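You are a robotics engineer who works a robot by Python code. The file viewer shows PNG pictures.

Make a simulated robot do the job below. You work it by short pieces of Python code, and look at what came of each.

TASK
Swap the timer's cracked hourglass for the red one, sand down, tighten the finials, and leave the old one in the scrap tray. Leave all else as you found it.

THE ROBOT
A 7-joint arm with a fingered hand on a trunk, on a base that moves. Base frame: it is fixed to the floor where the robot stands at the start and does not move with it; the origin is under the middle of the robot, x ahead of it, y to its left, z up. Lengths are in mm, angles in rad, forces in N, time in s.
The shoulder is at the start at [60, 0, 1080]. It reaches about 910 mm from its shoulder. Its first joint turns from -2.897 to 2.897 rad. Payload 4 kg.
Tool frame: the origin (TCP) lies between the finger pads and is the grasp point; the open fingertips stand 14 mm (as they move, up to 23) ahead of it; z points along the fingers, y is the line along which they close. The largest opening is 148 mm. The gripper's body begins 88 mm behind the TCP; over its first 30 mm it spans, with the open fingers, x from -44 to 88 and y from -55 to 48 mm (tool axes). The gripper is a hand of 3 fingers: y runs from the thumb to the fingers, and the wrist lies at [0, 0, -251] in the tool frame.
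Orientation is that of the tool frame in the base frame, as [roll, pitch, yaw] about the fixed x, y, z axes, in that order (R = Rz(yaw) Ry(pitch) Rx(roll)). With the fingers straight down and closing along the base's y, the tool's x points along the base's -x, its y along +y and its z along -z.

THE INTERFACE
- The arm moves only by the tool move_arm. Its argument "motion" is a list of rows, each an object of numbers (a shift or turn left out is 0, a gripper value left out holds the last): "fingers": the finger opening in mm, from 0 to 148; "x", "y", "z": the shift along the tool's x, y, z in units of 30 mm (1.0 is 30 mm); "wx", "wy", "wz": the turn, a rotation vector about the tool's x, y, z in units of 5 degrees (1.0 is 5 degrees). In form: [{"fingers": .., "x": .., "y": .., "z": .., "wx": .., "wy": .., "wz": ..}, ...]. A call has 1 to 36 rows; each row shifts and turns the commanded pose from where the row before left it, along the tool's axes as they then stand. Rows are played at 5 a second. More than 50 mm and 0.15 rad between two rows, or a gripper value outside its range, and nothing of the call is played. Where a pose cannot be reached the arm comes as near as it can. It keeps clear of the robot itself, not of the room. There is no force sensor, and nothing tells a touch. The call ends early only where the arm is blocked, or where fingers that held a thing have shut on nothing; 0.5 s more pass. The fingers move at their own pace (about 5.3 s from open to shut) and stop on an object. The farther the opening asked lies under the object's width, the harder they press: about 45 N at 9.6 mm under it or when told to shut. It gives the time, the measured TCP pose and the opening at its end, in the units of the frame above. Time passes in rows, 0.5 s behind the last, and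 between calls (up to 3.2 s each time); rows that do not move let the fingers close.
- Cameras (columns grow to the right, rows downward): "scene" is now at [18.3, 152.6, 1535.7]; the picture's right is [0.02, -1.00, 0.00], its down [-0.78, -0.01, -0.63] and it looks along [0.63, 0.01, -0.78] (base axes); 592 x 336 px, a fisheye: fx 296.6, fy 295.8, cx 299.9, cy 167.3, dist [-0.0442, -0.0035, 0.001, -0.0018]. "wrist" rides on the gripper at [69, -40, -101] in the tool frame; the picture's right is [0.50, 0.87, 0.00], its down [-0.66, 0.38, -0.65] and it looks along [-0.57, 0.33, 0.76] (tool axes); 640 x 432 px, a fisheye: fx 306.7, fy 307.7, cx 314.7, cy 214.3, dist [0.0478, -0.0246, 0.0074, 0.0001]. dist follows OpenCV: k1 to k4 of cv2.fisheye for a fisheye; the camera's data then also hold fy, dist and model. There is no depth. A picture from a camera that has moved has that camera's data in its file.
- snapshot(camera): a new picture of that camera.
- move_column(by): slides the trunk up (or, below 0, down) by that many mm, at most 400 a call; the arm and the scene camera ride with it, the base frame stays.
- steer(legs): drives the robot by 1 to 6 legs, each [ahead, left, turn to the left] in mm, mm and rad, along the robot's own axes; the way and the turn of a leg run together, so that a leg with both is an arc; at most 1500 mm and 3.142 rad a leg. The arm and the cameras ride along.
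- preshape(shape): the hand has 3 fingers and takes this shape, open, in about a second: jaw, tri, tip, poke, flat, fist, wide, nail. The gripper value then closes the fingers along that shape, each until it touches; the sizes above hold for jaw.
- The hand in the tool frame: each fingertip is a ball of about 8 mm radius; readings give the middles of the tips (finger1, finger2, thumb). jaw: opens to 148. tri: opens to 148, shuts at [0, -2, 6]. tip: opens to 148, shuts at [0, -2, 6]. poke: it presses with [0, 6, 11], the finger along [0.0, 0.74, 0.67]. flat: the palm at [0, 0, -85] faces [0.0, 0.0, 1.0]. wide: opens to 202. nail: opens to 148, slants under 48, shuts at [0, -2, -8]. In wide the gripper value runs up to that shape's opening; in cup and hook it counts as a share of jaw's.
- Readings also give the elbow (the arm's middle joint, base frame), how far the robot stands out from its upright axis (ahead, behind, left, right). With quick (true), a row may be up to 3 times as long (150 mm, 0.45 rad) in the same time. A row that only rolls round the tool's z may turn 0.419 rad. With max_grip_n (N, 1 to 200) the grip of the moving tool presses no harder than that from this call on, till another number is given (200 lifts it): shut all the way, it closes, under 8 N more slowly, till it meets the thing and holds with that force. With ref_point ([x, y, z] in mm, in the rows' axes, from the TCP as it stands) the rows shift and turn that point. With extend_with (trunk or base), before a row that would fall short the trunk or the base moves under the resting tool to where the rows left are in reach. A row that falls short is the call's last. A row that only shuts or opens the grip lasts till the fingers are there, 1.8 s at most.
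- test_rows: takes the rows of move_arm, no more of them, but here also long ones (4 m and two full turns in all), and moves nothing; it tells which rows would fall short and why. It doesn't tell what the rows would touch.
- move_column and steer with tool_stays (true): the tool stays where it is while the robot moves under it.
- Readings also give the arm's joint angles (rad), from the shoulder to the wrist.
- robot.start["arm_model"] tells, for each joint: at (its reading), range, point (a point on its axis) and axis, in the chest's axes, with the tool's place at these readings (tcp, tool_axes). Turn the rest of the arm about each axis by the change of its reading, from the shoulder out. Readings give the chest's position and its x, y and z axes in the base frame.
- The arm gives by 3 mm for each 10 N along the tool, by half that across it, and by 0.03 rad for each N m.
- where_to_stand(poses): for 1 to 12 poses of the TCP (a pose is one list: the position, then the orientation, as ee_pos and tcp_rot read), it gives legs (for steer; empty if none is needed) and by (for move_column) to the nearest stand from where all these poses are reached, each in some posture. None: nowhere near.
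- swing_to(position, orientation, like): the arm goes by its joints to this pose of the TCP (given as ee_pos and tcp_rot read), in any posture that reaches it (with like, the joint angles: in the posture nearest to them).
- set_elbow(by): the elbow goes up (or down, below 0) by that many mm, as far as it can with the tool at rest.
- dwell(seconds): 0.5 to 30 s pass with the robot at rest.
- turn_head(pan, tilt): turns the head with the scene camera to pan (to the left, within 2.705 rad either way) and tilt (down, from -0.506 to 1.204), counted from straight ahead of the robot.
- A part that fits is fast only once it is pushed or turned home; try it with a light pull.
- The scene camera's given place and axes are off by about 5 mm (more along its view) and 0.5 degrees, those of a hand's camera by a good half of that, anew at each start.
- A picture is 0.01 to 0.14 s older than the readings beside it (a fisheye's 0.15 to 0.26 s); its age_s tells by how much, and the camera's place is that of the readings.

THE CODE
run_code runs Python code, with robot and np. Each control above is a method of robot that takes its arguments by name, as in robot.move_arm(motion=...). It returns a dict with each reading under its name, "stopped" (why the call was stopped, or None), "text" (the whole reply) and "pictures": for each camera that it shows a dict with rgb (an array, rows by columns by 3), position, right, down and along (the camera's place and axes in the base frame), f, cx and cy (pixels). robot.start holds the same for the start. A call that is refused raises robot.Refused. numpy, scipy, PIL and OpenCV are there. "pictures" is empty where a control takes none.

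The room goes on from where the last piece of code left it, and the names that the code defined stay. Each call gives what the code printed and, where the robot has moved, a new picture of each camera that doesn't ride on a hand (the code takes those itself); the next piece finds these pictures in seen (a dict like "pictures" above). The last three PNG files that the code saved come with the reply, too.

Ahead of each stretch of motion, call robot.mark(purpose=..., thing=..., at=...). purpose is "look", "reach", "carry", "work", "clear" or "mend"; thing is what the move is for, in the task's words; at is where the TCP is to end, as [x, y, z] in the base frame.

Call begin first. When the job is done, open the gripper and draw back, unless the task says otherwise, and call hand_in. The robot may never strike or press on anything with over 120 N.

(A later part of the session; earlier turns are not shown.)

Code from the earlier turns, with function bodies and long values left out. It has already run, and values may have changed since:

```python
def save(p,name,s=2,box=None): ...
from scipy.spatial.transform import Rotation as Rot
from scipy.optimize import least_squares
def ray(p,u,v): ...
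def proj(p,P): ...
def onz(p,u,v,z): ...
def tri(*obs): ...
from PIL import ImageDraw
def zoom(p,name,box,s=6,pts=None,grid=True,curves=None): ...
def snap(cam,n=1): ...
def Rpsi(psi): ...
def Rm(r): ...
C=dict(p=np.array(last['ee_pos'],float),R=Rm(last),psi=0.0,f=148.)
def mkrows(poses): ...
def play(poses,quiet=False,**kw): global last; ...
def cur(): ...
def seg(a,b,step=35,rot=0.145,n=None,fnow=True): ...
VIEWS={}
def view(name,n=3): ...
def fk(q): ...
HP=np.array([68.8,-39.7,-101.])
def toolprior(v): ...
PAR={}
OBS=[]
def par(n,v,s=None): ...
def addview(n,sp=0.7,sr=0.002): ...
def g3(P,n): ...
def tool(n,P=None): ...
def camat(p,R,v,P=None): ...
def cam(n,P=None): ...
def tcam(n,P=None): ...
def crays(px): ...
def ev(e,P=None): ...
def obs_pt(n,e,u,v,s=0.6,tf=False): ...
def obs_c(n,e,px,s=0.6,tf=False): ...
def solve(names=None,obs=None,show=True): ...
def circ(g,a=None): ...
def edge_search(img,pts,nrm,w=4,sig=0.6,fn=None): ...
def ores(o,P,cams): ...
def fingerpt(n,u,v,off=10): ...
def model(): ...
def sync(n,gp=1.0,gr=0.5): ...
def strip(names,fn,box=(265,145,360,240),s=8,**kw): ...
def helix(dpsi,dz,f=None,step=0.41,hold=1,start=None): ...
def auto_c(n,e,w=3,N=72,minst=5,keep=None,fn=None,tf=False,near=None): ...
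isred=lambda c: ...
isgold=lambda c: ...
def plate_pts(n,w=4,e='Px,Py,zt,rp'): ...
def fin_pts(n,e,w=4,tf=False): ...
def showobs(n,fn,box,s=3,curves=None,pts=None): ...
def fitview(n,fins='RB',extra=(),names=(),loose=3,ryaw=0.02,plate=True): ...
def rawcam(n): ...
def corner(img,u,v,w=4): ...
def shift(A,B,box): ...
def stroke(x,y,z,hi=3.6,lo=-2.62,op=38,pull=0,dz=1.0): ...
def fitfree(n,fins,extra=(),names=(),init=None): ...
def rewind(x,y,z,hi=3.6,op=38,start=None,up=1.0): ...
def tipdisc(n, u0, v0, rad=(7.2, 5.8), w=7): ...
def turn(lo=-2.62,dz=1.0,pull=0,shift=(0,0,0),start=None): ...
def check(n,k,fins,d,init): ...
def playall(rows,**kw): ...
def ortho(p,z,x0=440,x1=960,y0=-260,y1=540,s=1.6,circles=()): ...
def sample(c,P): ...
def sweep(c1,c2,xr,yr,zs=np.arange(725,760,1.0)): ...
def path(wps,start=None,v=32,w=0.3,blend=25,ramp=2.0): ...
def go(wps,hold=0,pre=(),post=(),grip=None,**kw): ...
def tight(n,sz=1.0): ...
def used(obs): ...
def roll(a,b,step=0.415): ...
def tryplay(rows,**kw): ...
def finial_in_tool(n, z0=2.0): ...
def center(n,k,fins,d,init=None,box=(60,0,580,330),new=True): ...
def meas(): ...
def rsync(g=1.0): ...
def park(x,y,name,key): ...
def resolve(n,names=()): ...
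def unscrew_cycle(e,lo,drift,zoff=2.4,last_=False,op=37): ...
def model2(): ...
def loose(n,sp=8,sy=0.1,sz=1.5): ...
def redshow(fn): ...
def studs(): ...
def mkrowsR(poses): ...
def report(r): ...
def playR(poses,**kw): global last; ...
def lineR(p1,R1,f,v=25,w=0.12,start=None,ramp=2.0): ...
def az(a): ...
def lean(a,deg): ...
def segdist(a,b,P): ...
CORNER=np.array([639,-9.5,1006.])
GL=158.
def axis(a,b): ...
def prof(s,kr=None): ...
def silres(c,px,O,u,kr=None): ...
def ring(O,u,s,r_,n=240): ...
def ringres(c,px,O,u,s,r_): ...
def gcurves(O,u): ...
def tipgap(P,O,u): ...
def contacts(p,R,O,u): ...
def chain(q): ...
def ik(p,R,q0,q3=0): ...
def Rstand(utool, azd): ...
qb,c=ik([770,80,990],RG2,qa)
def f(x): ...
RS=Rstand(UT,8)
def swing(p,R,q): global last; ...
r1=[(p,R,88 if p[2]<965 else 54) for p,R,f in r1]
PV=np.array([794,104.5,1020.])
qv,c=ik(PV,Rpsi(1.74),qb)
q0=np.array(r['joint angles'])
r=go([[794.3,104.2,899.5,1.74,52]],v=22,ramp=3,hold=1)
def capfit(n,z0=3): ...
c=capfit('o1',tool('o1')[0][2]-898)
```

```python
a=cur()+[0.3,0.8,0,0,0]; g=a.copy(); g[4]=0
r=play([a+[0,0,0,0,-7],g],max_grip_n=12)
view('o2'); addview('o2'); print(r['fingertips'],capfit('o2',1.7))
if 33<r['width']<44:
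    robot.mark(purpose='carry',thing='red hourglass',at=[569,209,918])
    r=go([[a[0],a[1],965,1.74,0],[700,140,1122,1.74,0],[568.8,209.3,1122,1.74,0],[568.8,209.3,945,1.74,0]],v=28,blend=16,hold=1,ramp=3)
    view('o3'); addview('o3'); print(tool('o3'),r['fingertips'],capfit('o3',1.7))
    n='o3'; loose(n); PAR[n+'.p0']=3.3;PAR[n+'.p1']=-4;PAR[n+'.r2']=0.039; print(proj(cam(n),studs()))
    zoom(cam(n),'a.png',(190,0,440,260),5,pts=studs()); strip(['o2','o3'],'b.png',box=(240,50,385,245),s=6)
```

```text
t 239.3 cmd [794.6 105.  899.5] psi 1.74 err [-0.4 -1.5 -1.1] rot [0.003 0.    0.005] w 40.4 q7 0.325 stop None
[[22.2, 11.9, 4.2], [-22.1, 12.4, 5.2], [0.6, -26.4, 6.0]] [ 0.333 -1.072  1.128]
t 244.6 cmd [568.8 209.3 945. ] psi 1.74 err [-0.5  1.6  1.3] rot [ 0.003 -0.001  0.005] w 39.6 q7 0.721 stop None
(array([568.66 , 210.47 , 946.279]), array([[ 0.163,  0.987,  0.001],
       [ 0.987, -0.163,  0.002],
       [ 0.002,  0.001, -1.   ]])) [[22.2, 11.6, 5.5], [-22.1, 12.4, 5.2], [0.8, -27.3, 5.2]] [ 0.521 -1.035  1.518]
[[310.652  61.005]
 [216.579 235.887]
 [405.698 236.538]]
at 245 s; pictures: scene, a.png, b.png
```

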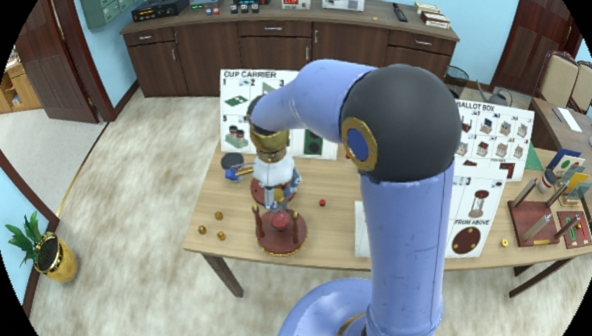

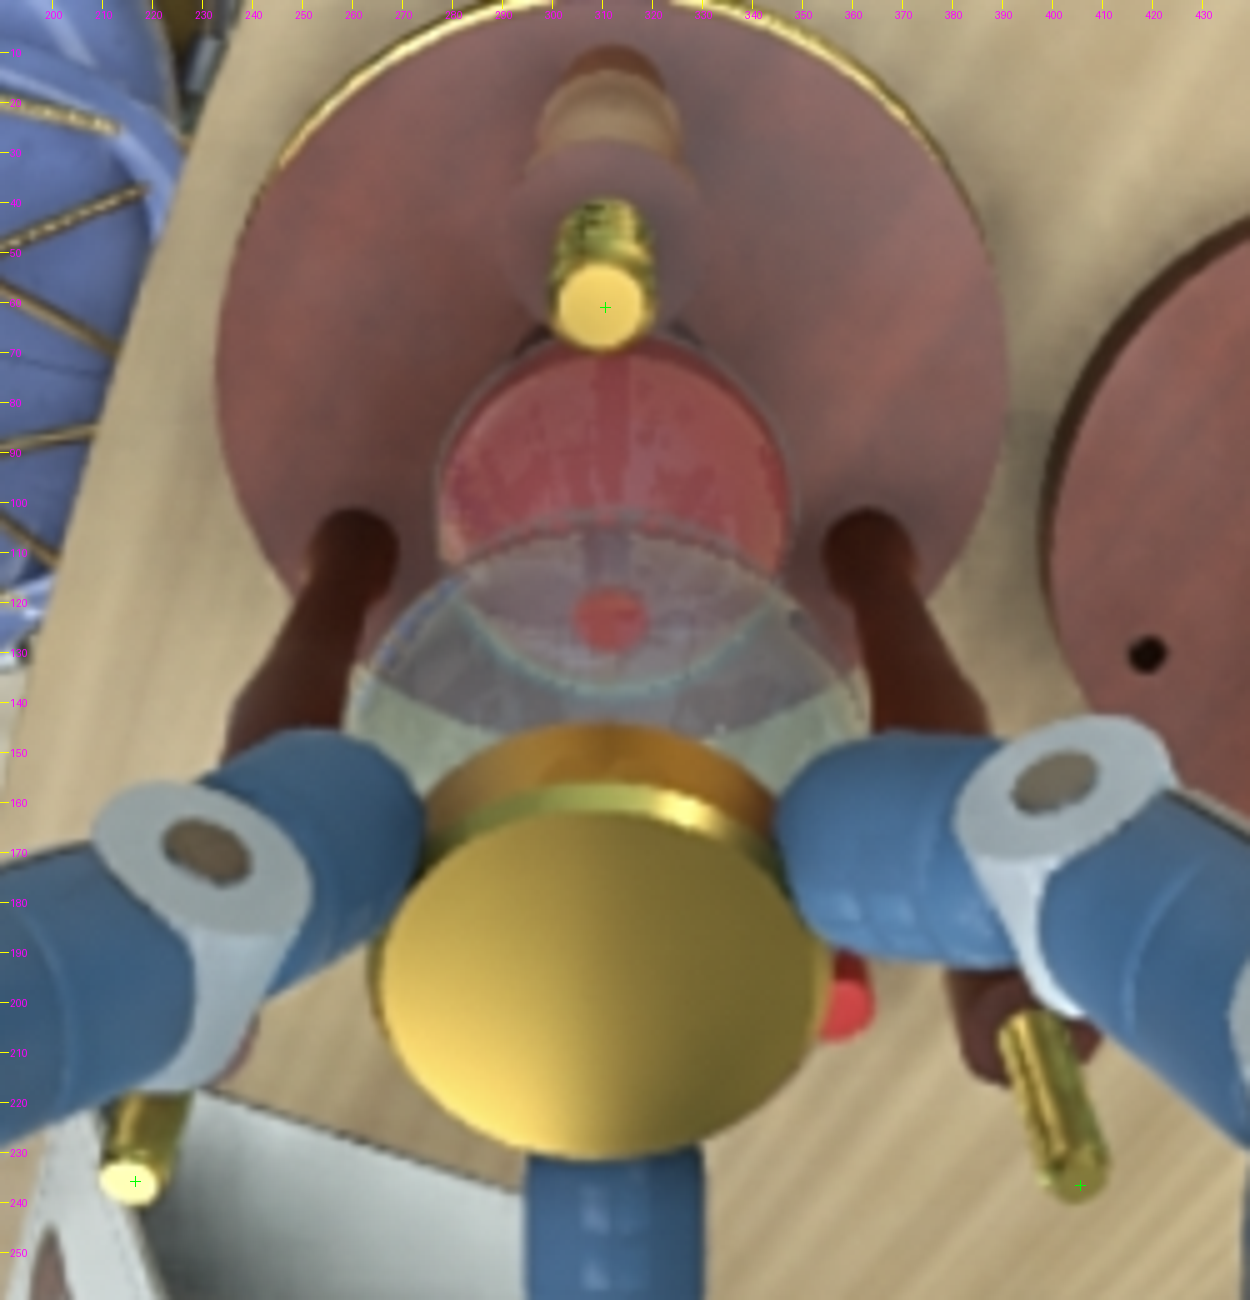

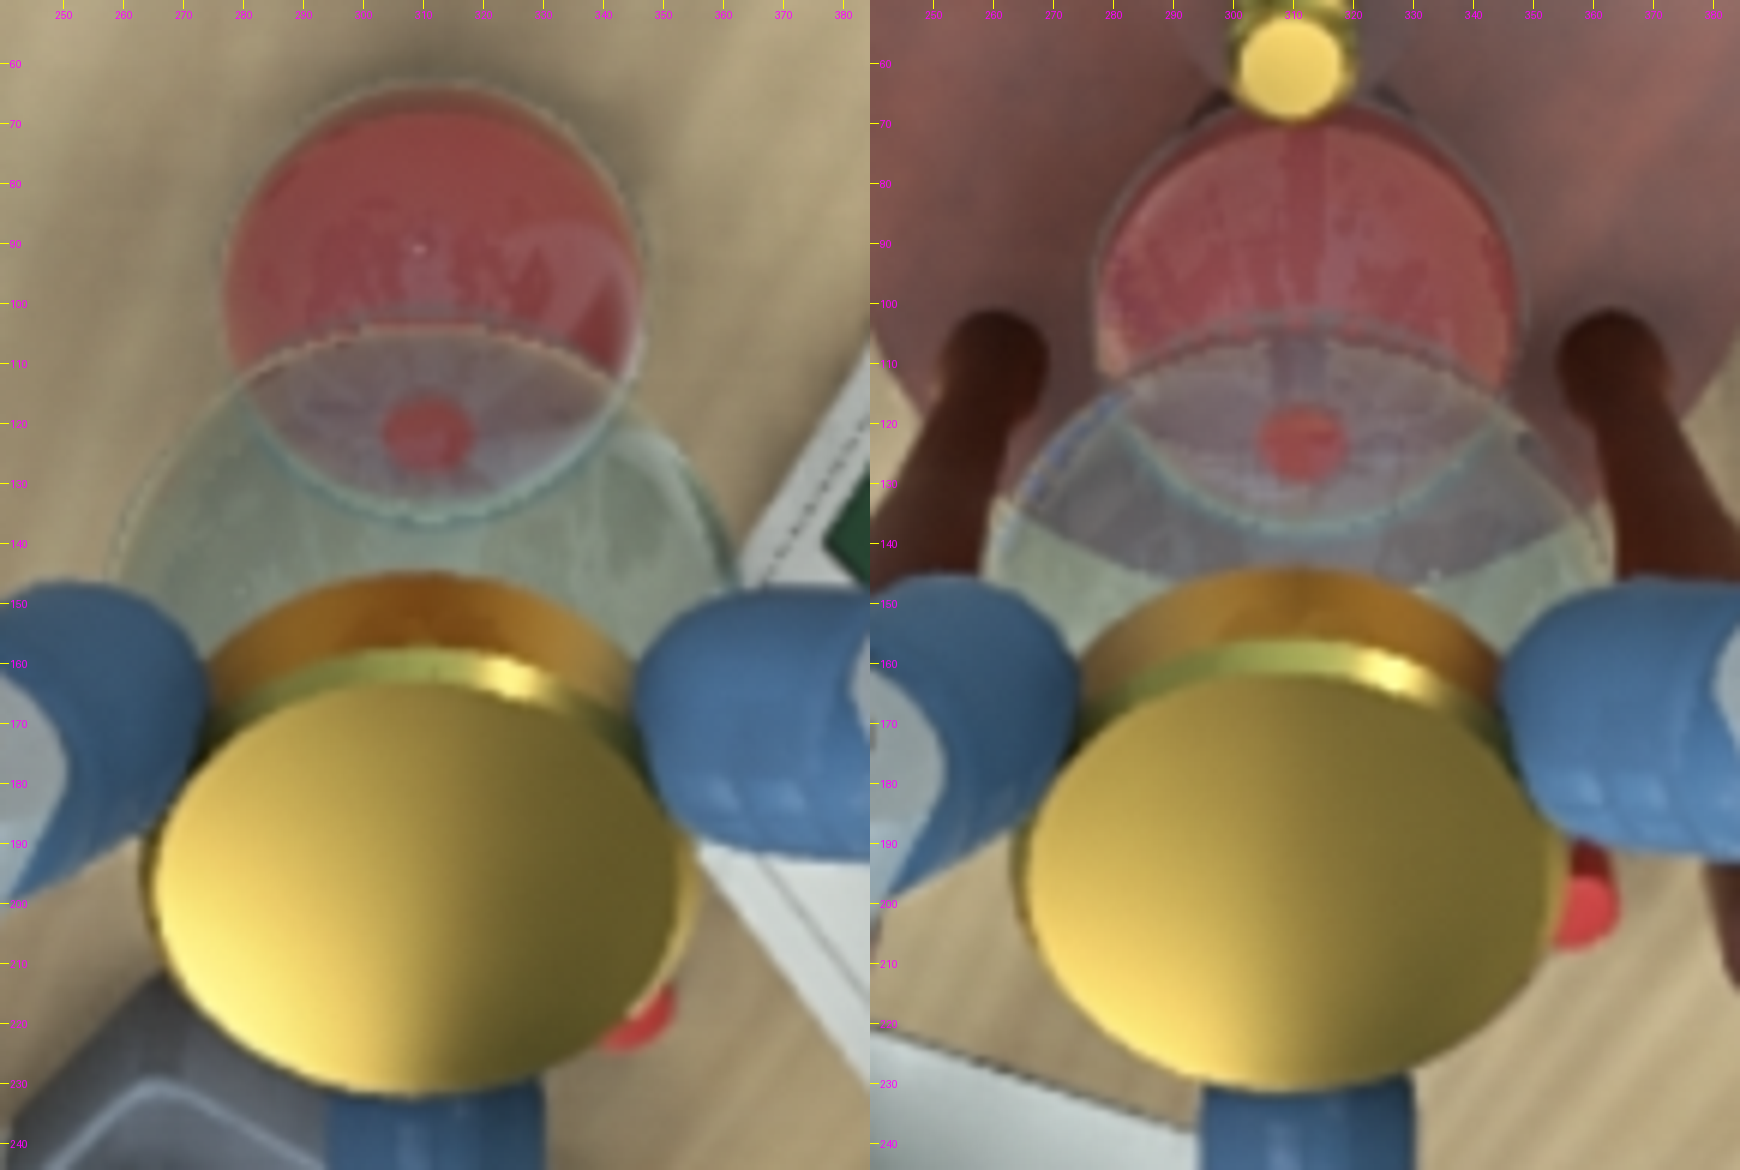

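```python
n='o3'
obs_pt(n,'Lx,Ly,zu',309.7,60.8);obs_pt(n,'Rx,Ry,zu',215.3,236.3);obs_pt(n,'Bx,By,zu',404.8,235.3,1)
obs_c(n,'Px,Py,zbt,rbt',[(232.3,72),(391,72),(243,110),(381,109),(262,20),(361,20)],1); resolve(n); p,R=tool(n); print(p,g3(PAR,n+'.p'),g3(PAR,n+'.r'))
def inhand(n,top,waist,sil):
    c=tcam(n)
    def f(x):
        u=np.array([x[0],x[1],-1.]);u/=np.linalg.norm(u); O=top+[0,0,-1.5]-u*GL
        return np.r_[proj(c,O+u*79)[0]-waist,silres(c,sil,O,u)/.5]
    x=least_squares(f,[0,0],x_scale=.01).x; u=np.array([x[0],x[1],-1.]);u/=np.linalg.norm(u); return top+[0,0,-1.5]-u*GL,u
Ob,ub=inhand('o3',np.array([0.5,-1.0,1.5]),[311.6,123.5],[(276.3,100),(349,100),(288,74.5),(336,74.5),(312,139)])
print('foot in tool',Ob,'foot-socket',p+R@Ob-ev('Px,Py,zg+1.5-158'),'axis',R@ub)
O2,u2=inhand('o2',np.array([0.33,-1.07,1.1]),[310.5,122],[(274.7,98),(348,98),(311,62),(311,138)]); print('standing',tool('o2')[1]@u2)
zoom(cam('i3'),'a.png',(270,35,355,90),14)
PAR['i3.p0']=3.3;PAR['i3.p1']=-4;PAR['i3.r2']=0.039;loose('i3');obs_pt('i3','Lx,Ly,zu',311.3,45.8);obs_c('i3','Px,Py,zbt,rbt',[(238.7,65),(386.3,65),(247,98),(378,98)],1);resolve('i3')
print([np.linalg.norm(onz(cam('i3'),u,v,768)[:2]-ev('Px,Py')) for u,v in [(293,67),(331.5,67),(299,56.5),(325,56.5)]])
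```

```text
[572.379 206.66  946.371] [ 3.718 -3.81   0.092] [ 0.001 -0.     0.04 ]
foot in tool [ -7.248   3.366 157.75 ] foot-socket [ 3.104 -5.885 28.188] axis [-0.023  0.049  0.999]
standing [-0.01   0.04   0.999]
[np.float64(19.946902164949307), np.float64(19.465209318855603), np.float64(20.96227402344193), np.float64(20.364314977362202)]
at 245 s; pictures: a.png
```

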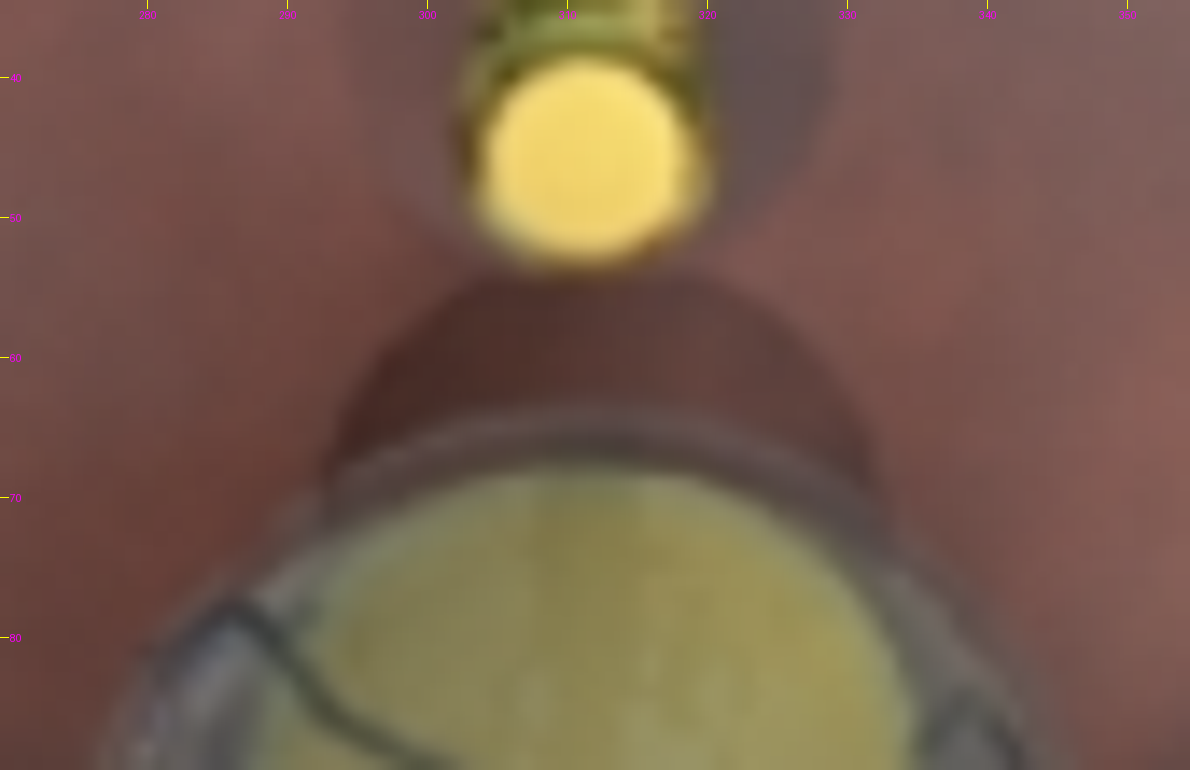

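```python
Ob,ub=inhand('o3',np.array([0.5,-1.0,1.5]),[311.6,123.5],[(276.3,100),(349,100),(288,74.5),(336,74.5)])
O2,u2=inhand('o2',np.array([0.33,-1.07,1.1]),[310.5,122],[(274.7,98),(348,98),(311,62)])
O1,u1=inhand('o1',np.array([0.785,0.318,1.66]),[312.7,121.6],[(276.7,98),(349.5,98),(313,62)])
print('standing o1',tool('o1')[1]@u1,'o2',tool('o2')[1]@u2,'now',R@ub)
print('foot in tool',Ob,'foot-socket',p+R@Ob-ev('Px,Py,zg+1.5-158'))
print('waist',shift(VIEWS['o2'],VIEWS['o3'],(299,112,323,133)))
def redfit(n):
    im=VIEWS[n]['rgb']; a=np.radians(np.r_[np.linspace(175,245,15),np.linspace(295,365,15)]); nr=np.c_[np.cos(a),np.sin(a)]; q,st=edge_search(im,np.array([311.5,101])+33*nr,nr,5,fn=lambda g:-g[:,0]); q=q[st>4]
    return least_squares(lambda x:np.linalg.norm((q-x[:2])*[1,1.04],axis=1)-x[2],[311,100,33],loss='soft_l1',f_scale=.4).x
print([redfit(k) for k in('o1','o2','o3')])
```

```text
standing o1 [ 0.005 -0.005  1.   ] o2 [ 0.004 -0.003  1.   ] now [-0.011  0.012  1.   ]
foot in tool [ -1.706   0.696 157.976] foot-socket [ 1.14  -0.055 27.976]
waist (array([1.61, 1.59]), 0.773)
[array([312.872, 102.387,  35.383]), array([313.156, 101.286,  34.537]), array([312.113, 103.511,  34.579])]
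at 245 s; pictures: none, as the robot has not moved
```

```python
u=np.array([-0.014,0.014,1.]); Rc=Rot.from_rotvec(np.cross(u/np.linalg.norm(u),[0,0,1])).as_matrix(); RI=Rc@C['R']; PI=C['p']+[0.45,-1.8,0]
r=playR([(PI+[0,0,-d],RI,0) for d in (4,10,15,18,21,24,27,29,29.5)])
view('o4'); addview('o4'); print(tool('o4')[0],r['fingertips'],capfit('o4',1.5))
n='o4'; loose(n); PAR[n+'.p0']=3.7;PAR[n+'.p1']=-3.8;PAR[n+'.r2']=0.04; print(proj(cam(n),studs()))
strip(['i2','o4'],'a.png',box=(170,0,460,300),s=3)
```

```text
t 246.5 cmd [569.25 207.5  915.5 ] err [-0.35 -0.6   5.8 ] rot [ 0.005 -0.004 -0.003] w 41.3 q [-0.461, 0.387, 0.059, 1.976, -0.003, 0.778, 0.691] elbow [356.8, 76.1, 1375.4] stop None
[570.223 207.485 921.873] [[21.5, 12.4, 3.6], [-21.4, 12.5, 4.6], [-0.1, -26.5, 4.3]] [ 0.178 -0.483  0.778]
[[305.762  66.617]
 [201.893 268.84 ]
 [417.499 269.708]]
at 247 s; pictures: scene, a.png
```

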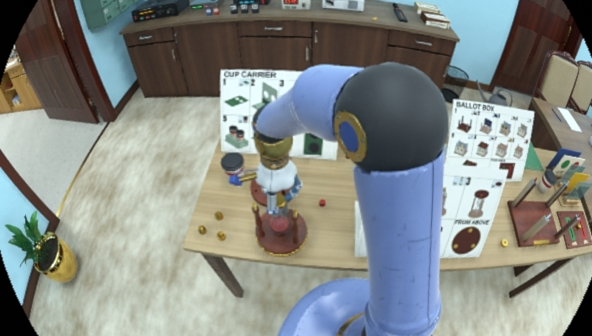

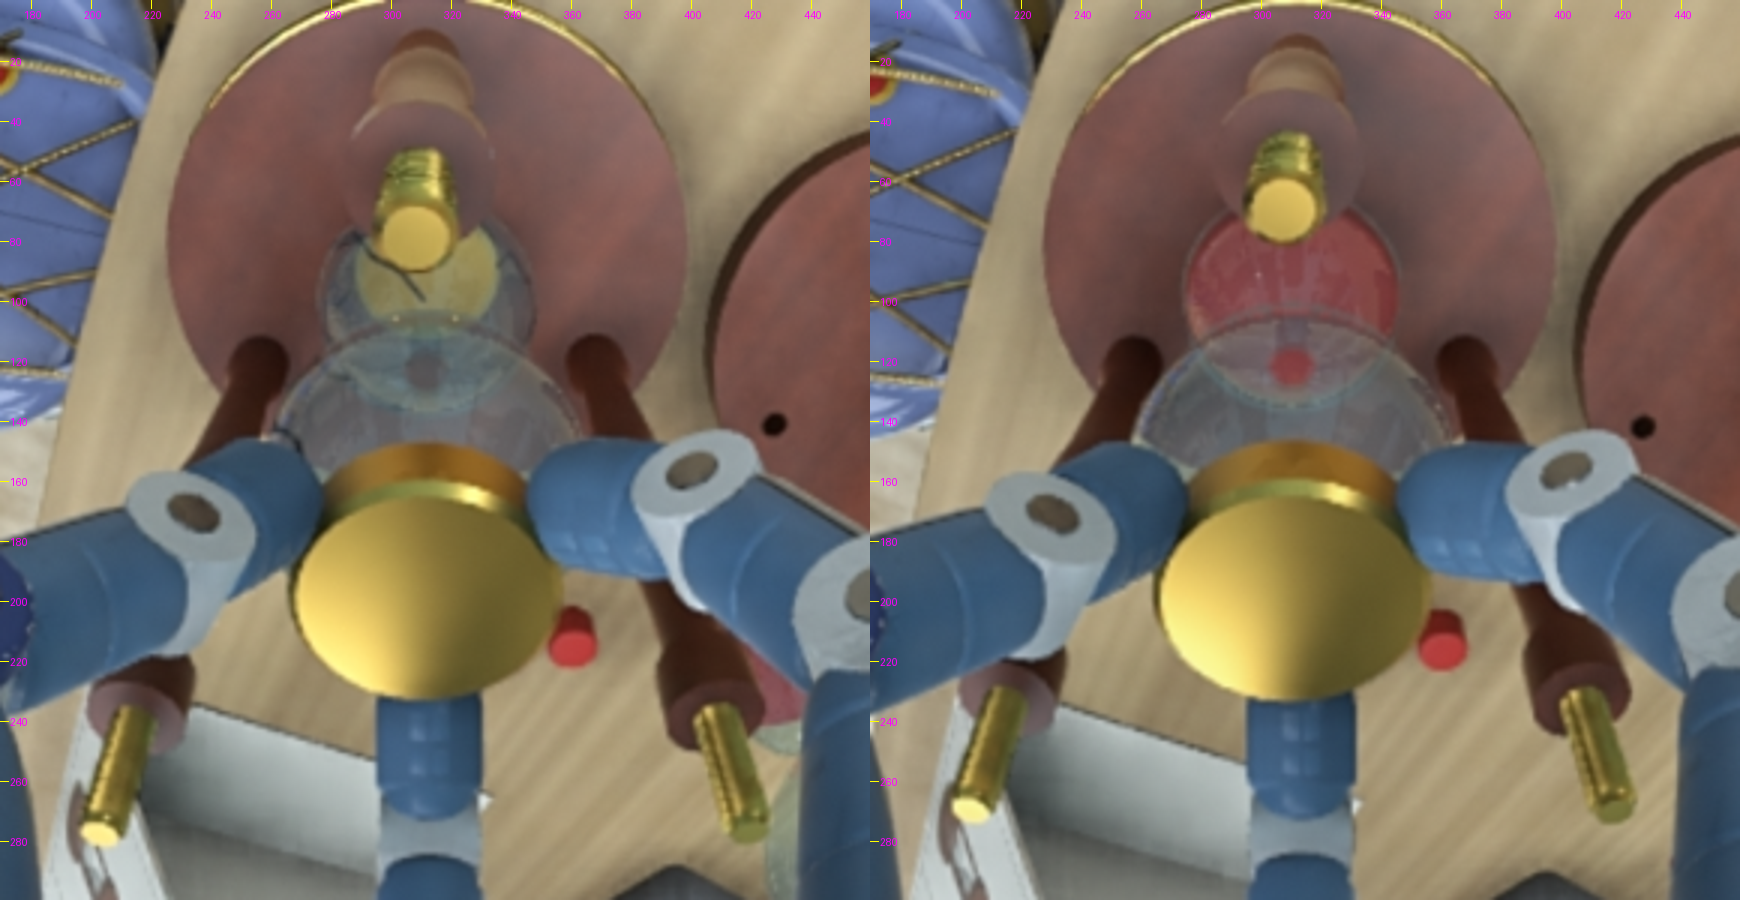

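```python
def base_pts(n,w=3): return auto_c(n,'Px,Py,zbt,rbt',w,120,5,lambda i,o:isred(i)&~isred(o)&(o[:,2]<0.9*o[:,0])&(o[:,0]>115),near=(75,125))
def studfit(n,px):
    OBS[:]=[o for o in OBS if o['n']!=n]; loose(n)
    for k,q in zip('LRB',px):
        if q is not None: obs_pt(n,'%sx,%sy,zu'%(k,k),*q,0.7)
    resolve(n); obs_c(n,'Px,Py,zbt,rbt',base_pts(n),1.2); resolve(n); p,R=tool(n); print(n,p,g3(PAR,n+'.p'),g3(PAR,n+'.r')); return p,R
for n,px in (('i2',[(308.2,79),(202.5,277),(418.5,275.3)]),('o4',[(307.3,69.7),(203.7,269.5),(417.5,268.7)])):
    px=[tipdisc(n,*px[0],(10.5,10.3),2),tipdisc(n,*px[1],(6.2,4.2),2),px[2]]; print(px)
    p,R=studfit(n,px); c=capfit(n,1.5); print('cap-centre',p+R@c-ev('Px,Py,zg'))
print(redfit('o4'))
strip(['i2','o4'],'a.png',box=(255,50,370,150),s=8)
S8=snap('scene',6); zoom(S8,'b.png',(250,190,315,260),14)
print('socket depth view',zoom(rawcam('e0'),'c.png',(0,100,130,280),6,curves=[circ([573.3,213,z,r_]) for z,r_ in ((760,73),(770,73),(765,20.3))]))
```

```text
[array([308.45,  78.  ]), array([202., 278.]), (418.5, 275.3)]
i2 [572.83  205.041 918.42 ] [ 3.516 -4.211 -0.047] [ 0.    -0.002  0.043]
cap-centre [ 1.282 -0.923 -0.71 ]
[array([307.8 ,  68.95]), array([202.7 , 269.75]), (417.5, 268.7)]
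o4 [573.318 204.134 922.206] [ 3.095 -3.351  0.333] [-0.    -0.001  0.041]
cap-centre [ 0.879 -1.016  4.521]
[310.264 101.507  35.076]
socket depth view <PIL.Image.Image image mode=RGB size=780x1080 at 0x7FD48EA18410>
at 247 s; pictures: a.png, b.png, c.png
```

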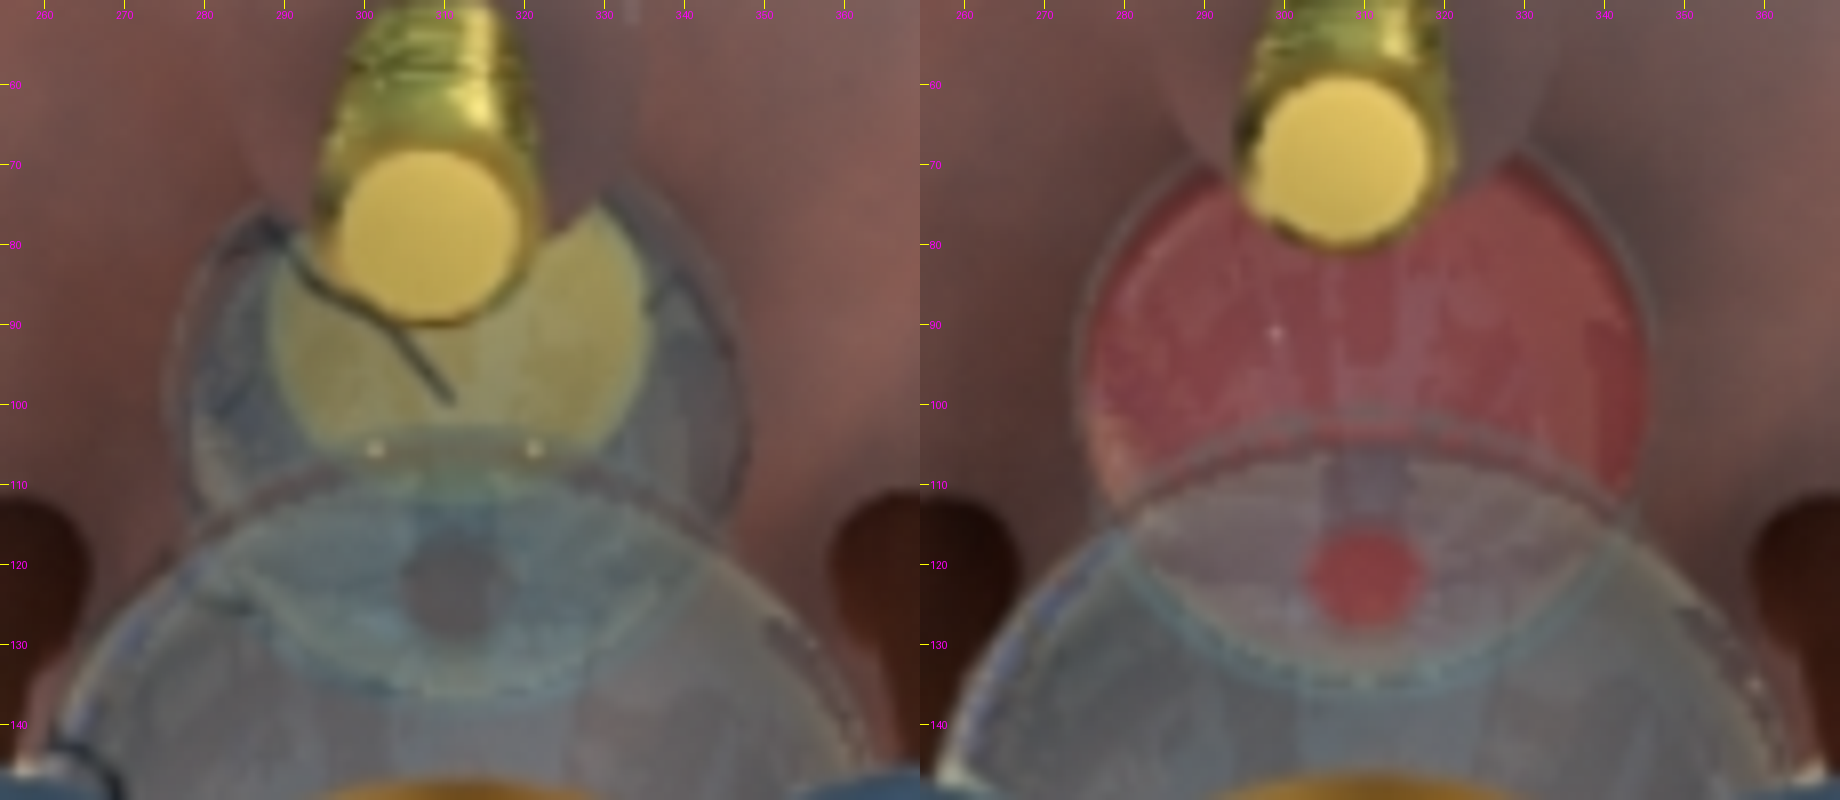

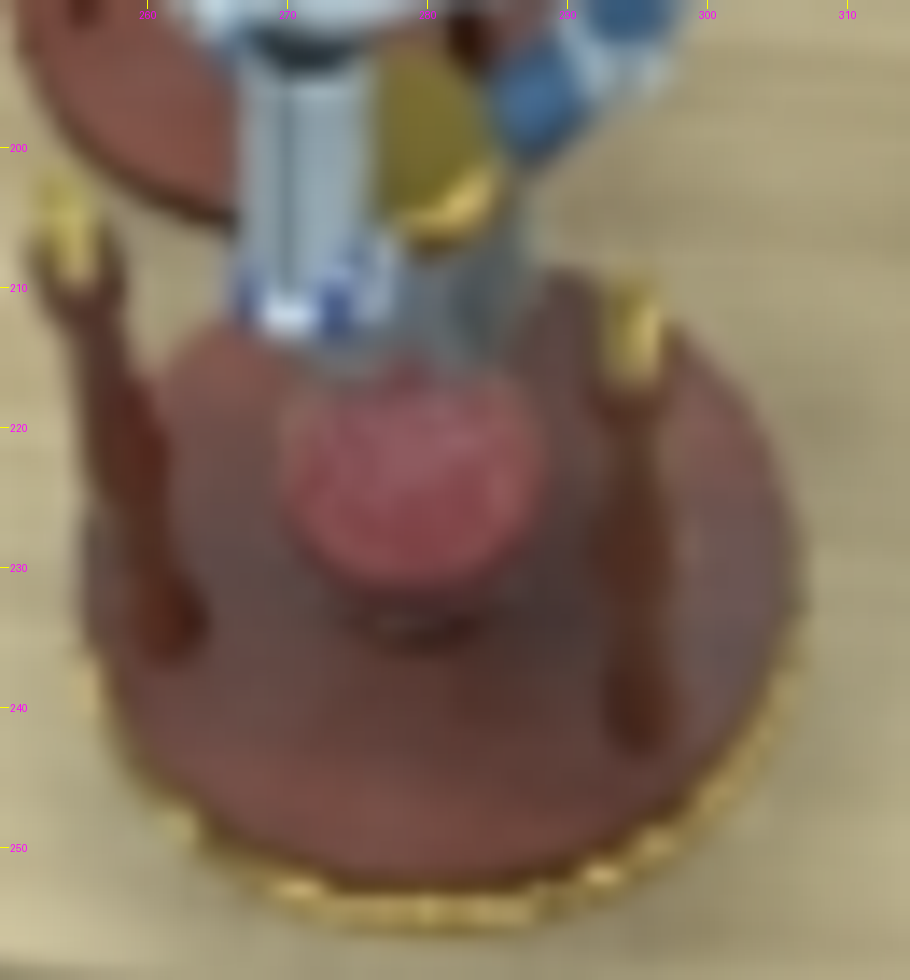

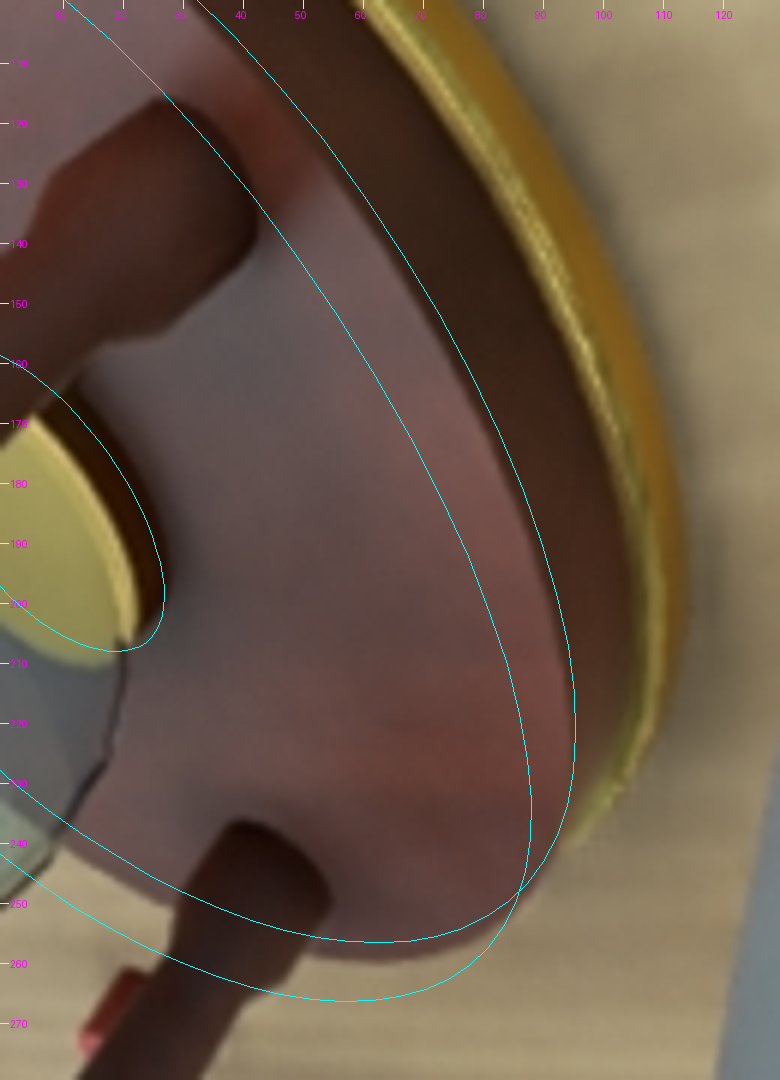

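```python
def bulbfit(n):
    im=VIEWS[n]['rgb']; a=np.radians(np.r_[np.linspace(165,225,13),np.linspace(315,375,13)]); nr=np.c_[np.cos(a),np.sin(a)]
    q,st=edge_search(im,np.array([311,99.5])+36.5*nr,nr,3.5,fn=lambda g:-(g[:,1]+g[:,2])/2+0.6*g[:,0]); return q[st>0.8]
for n,w in (('i2',[311,123.2]),('o4',[310,121.8])):
    p,R=tool(n); q=bulbfit(n); O_,u_=inhand(n,capfit(n,1.5),w,q); print(n,len(q),'foot-socket',p+R@O_-ev('Px,Py,zg+1.5-158'),'axis',R@u_,'tool z',R[:,2])
    im=zoom(tcam(n),'tmp.jpg',(255,50,370,150),7); d=ImageDraw.Draw(im)
    for u,v in q: x=(u+.5-255)*7;y=(v+.5-50)*7; d.ellipse([x-2,y-2,x+2,y+2],fill=(0,255,0))
    im.save(n+'.png')
```

```text
i2 26 foot-socket [-0.644 -0.252 -0.697] axis [ 0.012 -0.004  1.   ] tool z [ 0.002  0.002 -1.   ]
o4 16 foot-socket [-2.503  3.416  4.62 ] axis [ 0.021 -0.028  0.999] tool z [-0.009  0.017 -1.   ]
at 247 s; pictures: i2.png, o4.png
```

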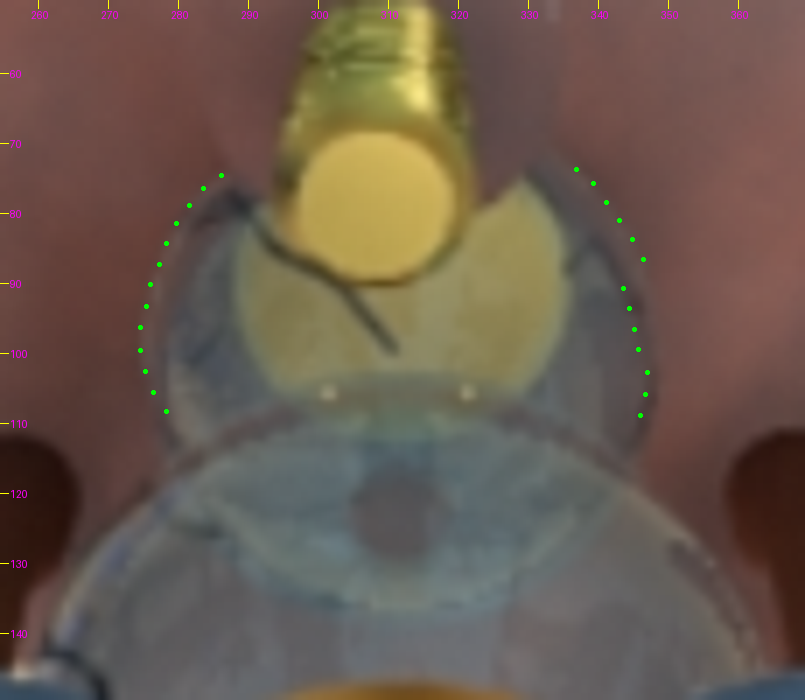

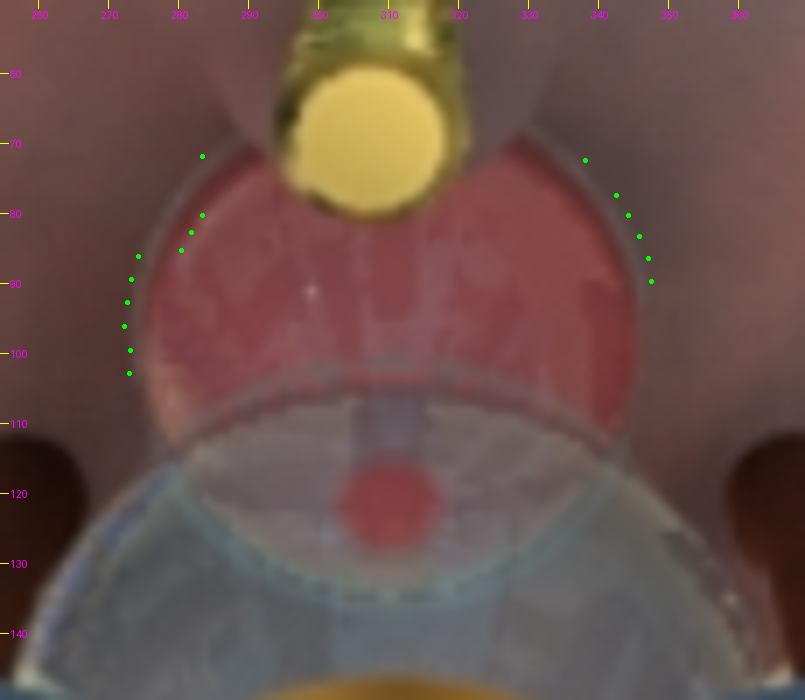

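```python
robot.mark(purpose='mend',thing='red hourglass',at=[569,208,917])
P5=np.array([569.1,208.0,924.0])
r=playR([(PI*[1,1,0]+[0,0,921],RI,0),(P5,RI,0),(P5,Rpsi(1.74),0),(P5,Rpsi(1.74),0)])
def glasscheck(n):
    view(n); addview(n); loose(n); PAR[n+'.p0']=3.4;PAR[n+'.p1']=-3.8;PAR[n+'.r2']=0.041; s=proj(cam(n),studs())
    px=[tipdisc(n,*s[0],(10.5,10.3),5),tipdisc(n,*s[1],(6.2,4.2),4),None]; p,R=studfit(n,px); c=capfit(n,1.5); w=tipdisc(n,311,122.5,(7.3,6.3),5); rf_=redfit(n)
    print('cap-centre',p+R@c-ev('Px,Py,zg'),'waist',w,'red',rf_,'tool z',R[:,2])
    o,d=ray(cam(n),*(rf_[:2]+DRED)); zc=(p+R@c)[2]; B=o+d*(zc-120-o[2])/d[2]; T=p+R@c; F=T+(B-T)*156.5/120; print('foot-socket',F[:2]-ev('Px,Py'))
    return F[:2]-ev('Px,Py')
p,R=tool('o1'); T=p+R@capfit('o1',1.7); DRED=proj(cam('o1'),T-[0,0,120])[0]-redfit('o1')[:2]; print(DRED)
p,R=tool('o4'); T=p+R@capfit('o4',1.5); o,d=ray(cam('o4'),*(redfit('o4')[:2]+DRED)); B=o+d*(T[2]-120-o[2])/d[2]; print('o4 foot',(T+(B-T)*156.5/120)[:2]-ev('Px,Py'))
ef=glasscheck('o5'); strip(['i2','o5'],'a.png',box=(210,0,420,250),s=4)
```

```text
t 247.6 cmd [569.1 208.  924. ] err [-0.9  0.7  1.9] rot [ 0.001 -0.002  0.   ] w 41.0 q [-0.48, 0.377, 0.052, 1.976, -0.026, 0.787, 0.719] elbow [349.0, 74.4, 1380.9] stop None
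[ 0.617 -2.57 ]
o4 foot [-2.398  2.324]
o5 [573.378 203.857 924.54 ] [ 3.667 -4.599 -1.347] [ 0.   -0.    0.04]
cap-centre [ 0.755 -1.132  6.198] waist [310.25 121.75] red [310.323 102.253  35.092] tool z [ 0.002  0.002 -1.   ]
foot-socket [-0.171 -1.449]
at 248 s; pictures: scene, a.png
```

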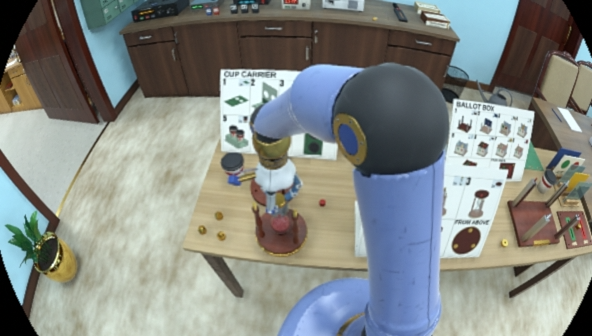

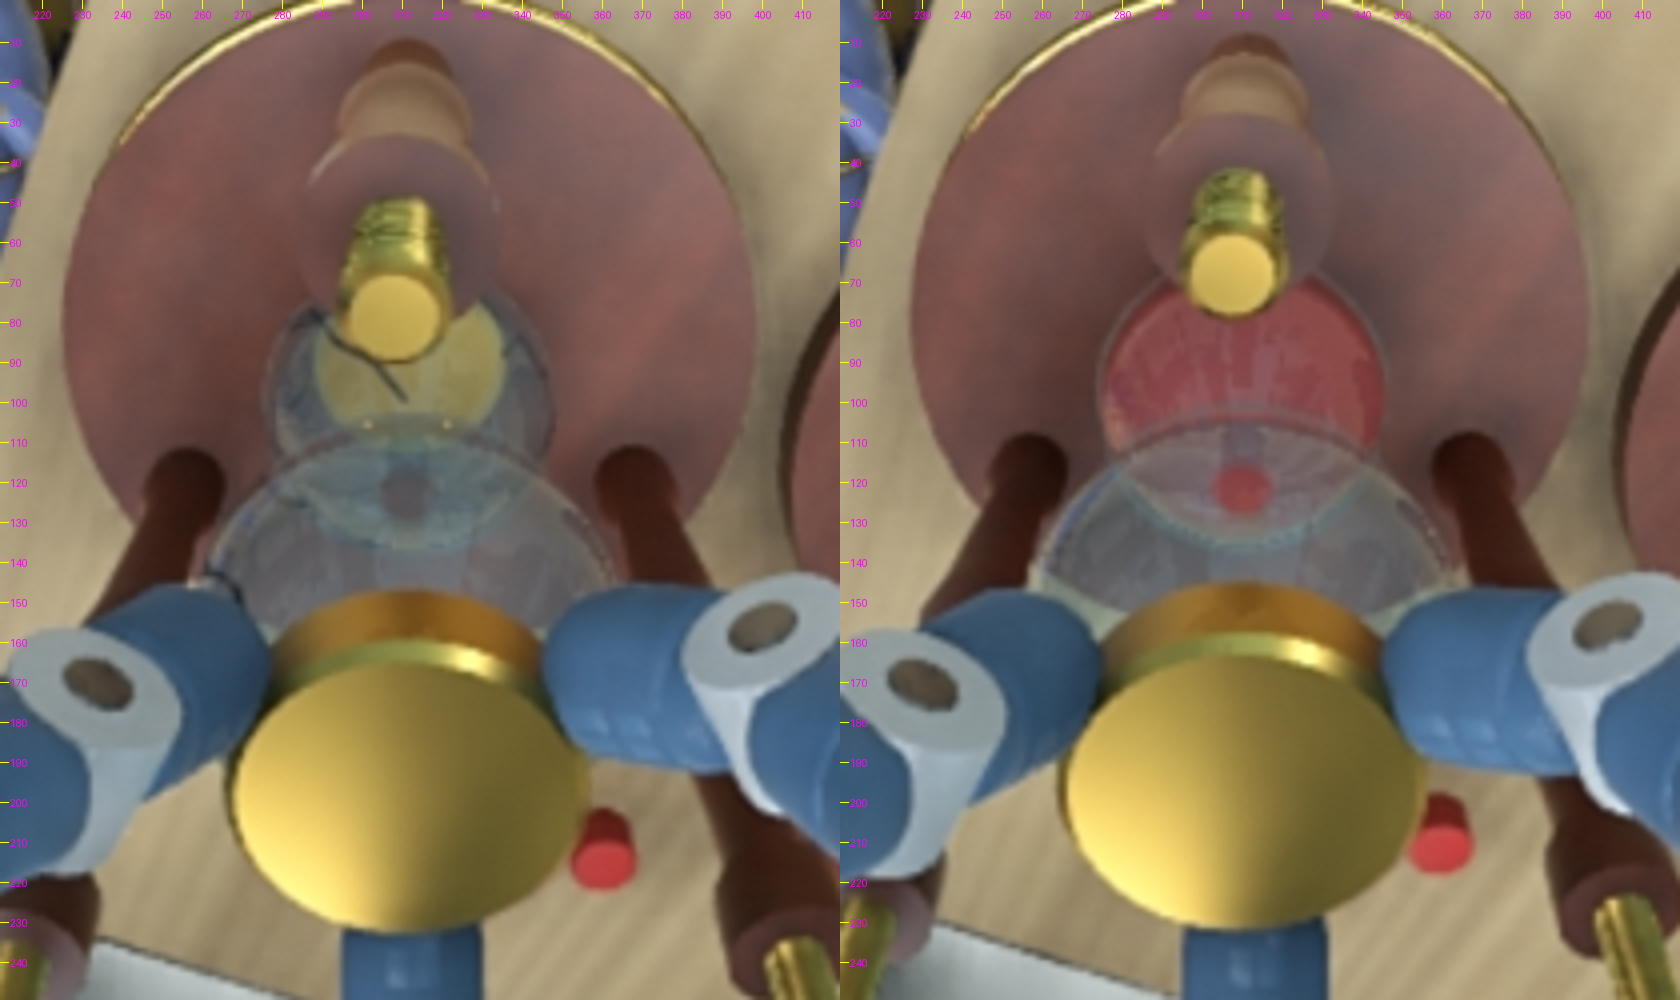

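```python
P6=P5+[0.6,1.1,0]
r=playR([(P6+[0,0,-d],Rpsi(1.74),0) for d in (0.5,2.5,4.5,6.5,8,9,9)])
ef=glasscheck('o6'); strip(['i2','o6'],'a.png',box=(190,0,440,290),s=3.5)
```

```text
t 249.1 cmd [569.7 209.1 915. ] err [ 1.  -0.3  5.2] rot [ 0.002 -0.004  0.   ] w 41.0 q [-0.48, 0.389, 0.052, 1.977, -0.026, 0.773, 0.721] elbow [352.8, 76.5, 1375.3] stop None
o6 [573.58  204.337 921.339] [ 2.563 -4.377  0.38 ] [ 0.    -0.002  0.041]
cap-centre [ 1.088 -1.477  3.764] waist [310.25 121.25] red [310.26  100.147  34.802] tool z [ 0.005  0.003 -1.   ]
foot-socket [-0.476  1.874]
at 249 s; pictures: scene, a.png
```

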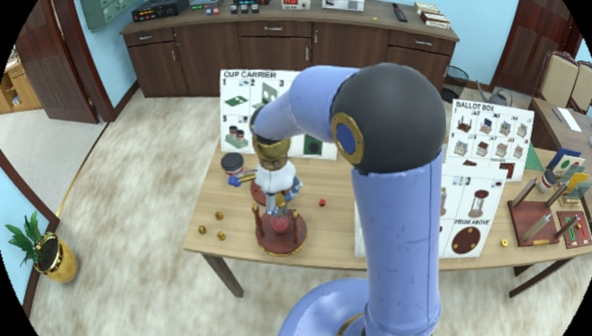

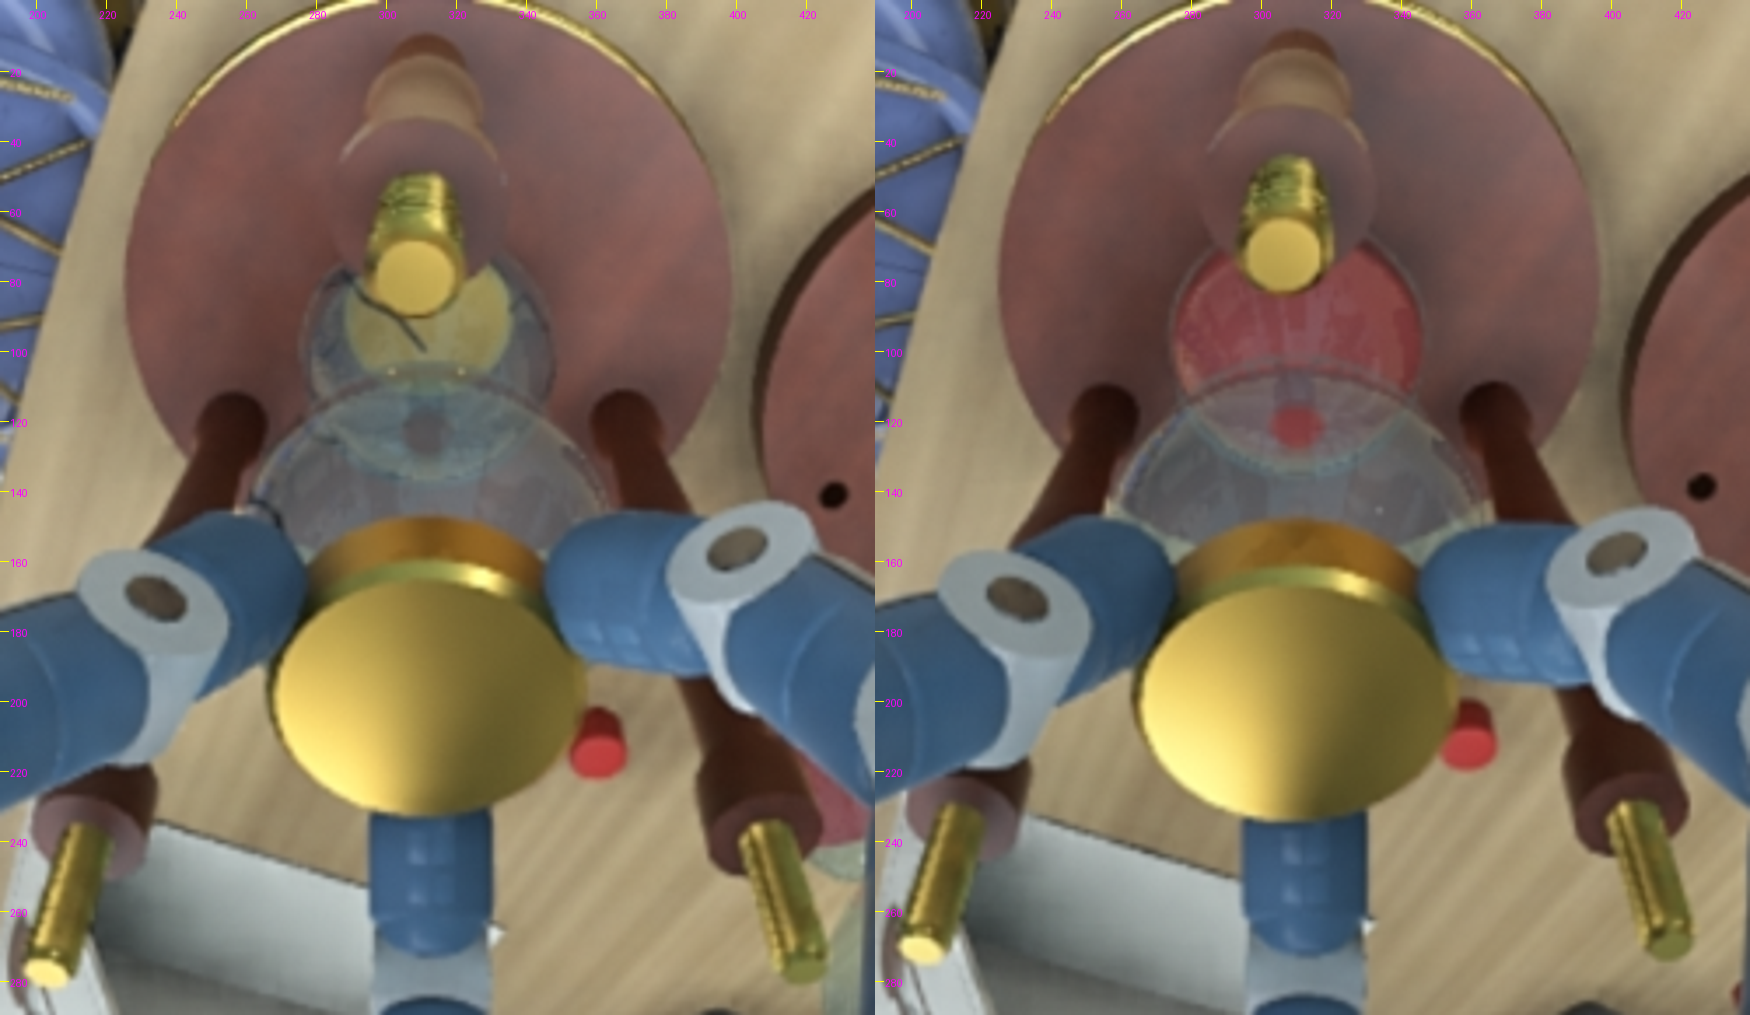

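```python
def footrot(d): return Rot.from_rotvec(np.array([d[1],-d[0],0])/157.).as_matrix()
print(footrot([1,0])@[0,0,-157])
def relfoot(n):
    # foot offset from where the old glass's foot was, by the post feet as seen in both pictures
    v=VIEWS[n]; sL,_=shift(VIEWS['i2'],v,(244,102,270,124)); sR,_=shift(VIEWS['i2'],v,(355,102,381,124)); out=[]
    for m,s1,s2,w in (('i2',0*sL,0*sR,np.array([311,123.2])),(n,sL,sR,tipdisc(n,311,122.5,(7.3,6.3),5))):
        c=cam(m); p,R=tool(m); T=p+R@capfit(m,1.5); W=onz(c,*w,T[2]-77.5); Bs=(onz(c,*(np.array([256,120])+s1),764)+onz(c,*(np.array([368,120])+s2),764))/2; out.append(((2*W-T)-Bs)[:2])
    return out[1]-out[0]
print([relfoot(k) for k in ('o4','o5','o6')])
P7=P6+[-0.6,0.8,0.5]; R7=footrot([1.3,-2.6])@Rpsi(1.74)
r=playR([(P6+[0,0,-4],Rpsi(1.74),0),(P6+[0,0,0.5],Rpsi(1.74),0),(P7,R7,0),(P7+[0,0,-0.7],R7,0),(P7+[0,0,-0.7],R7,0)])
ef=glasscheck('o7'); print('rel',relfoot('o7')); strip(['i2','o7'],'a.png',box=(190,0,440,290),s=3.5)
```

```text
[   1.       0.    -156.997]
[array([-2.183,  3.481]), array([-0.296,  0.572]), array([0.13 , 2.844])]
t 250.2 cmd [569.1 209.9 923.8] err [0.6 0.6 0.7] rot [-0.    -0.002 -0.002] w 40.1 q [-0.501, 0.382, 0.044, 1.972, -0.049, 0.787, 0.75] elbow [351.9, 80.2, 1377.3] stop None
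o7 [573.404 205.581 924.36 ] [ 3.322 -4.341 -0.535] [-0.    -0.001  0.043]
cap-centre [0.536 0.435 6.042] waist [309.75 121.5 ] red [310.338 101.405  34.624] tool z [ 0.011 -0.016 -1.   ]
foot-socket [ 1.16  -1.643]
rel [ 0.894 -0.516]
at 250 s; pictures: scene, a.png
```

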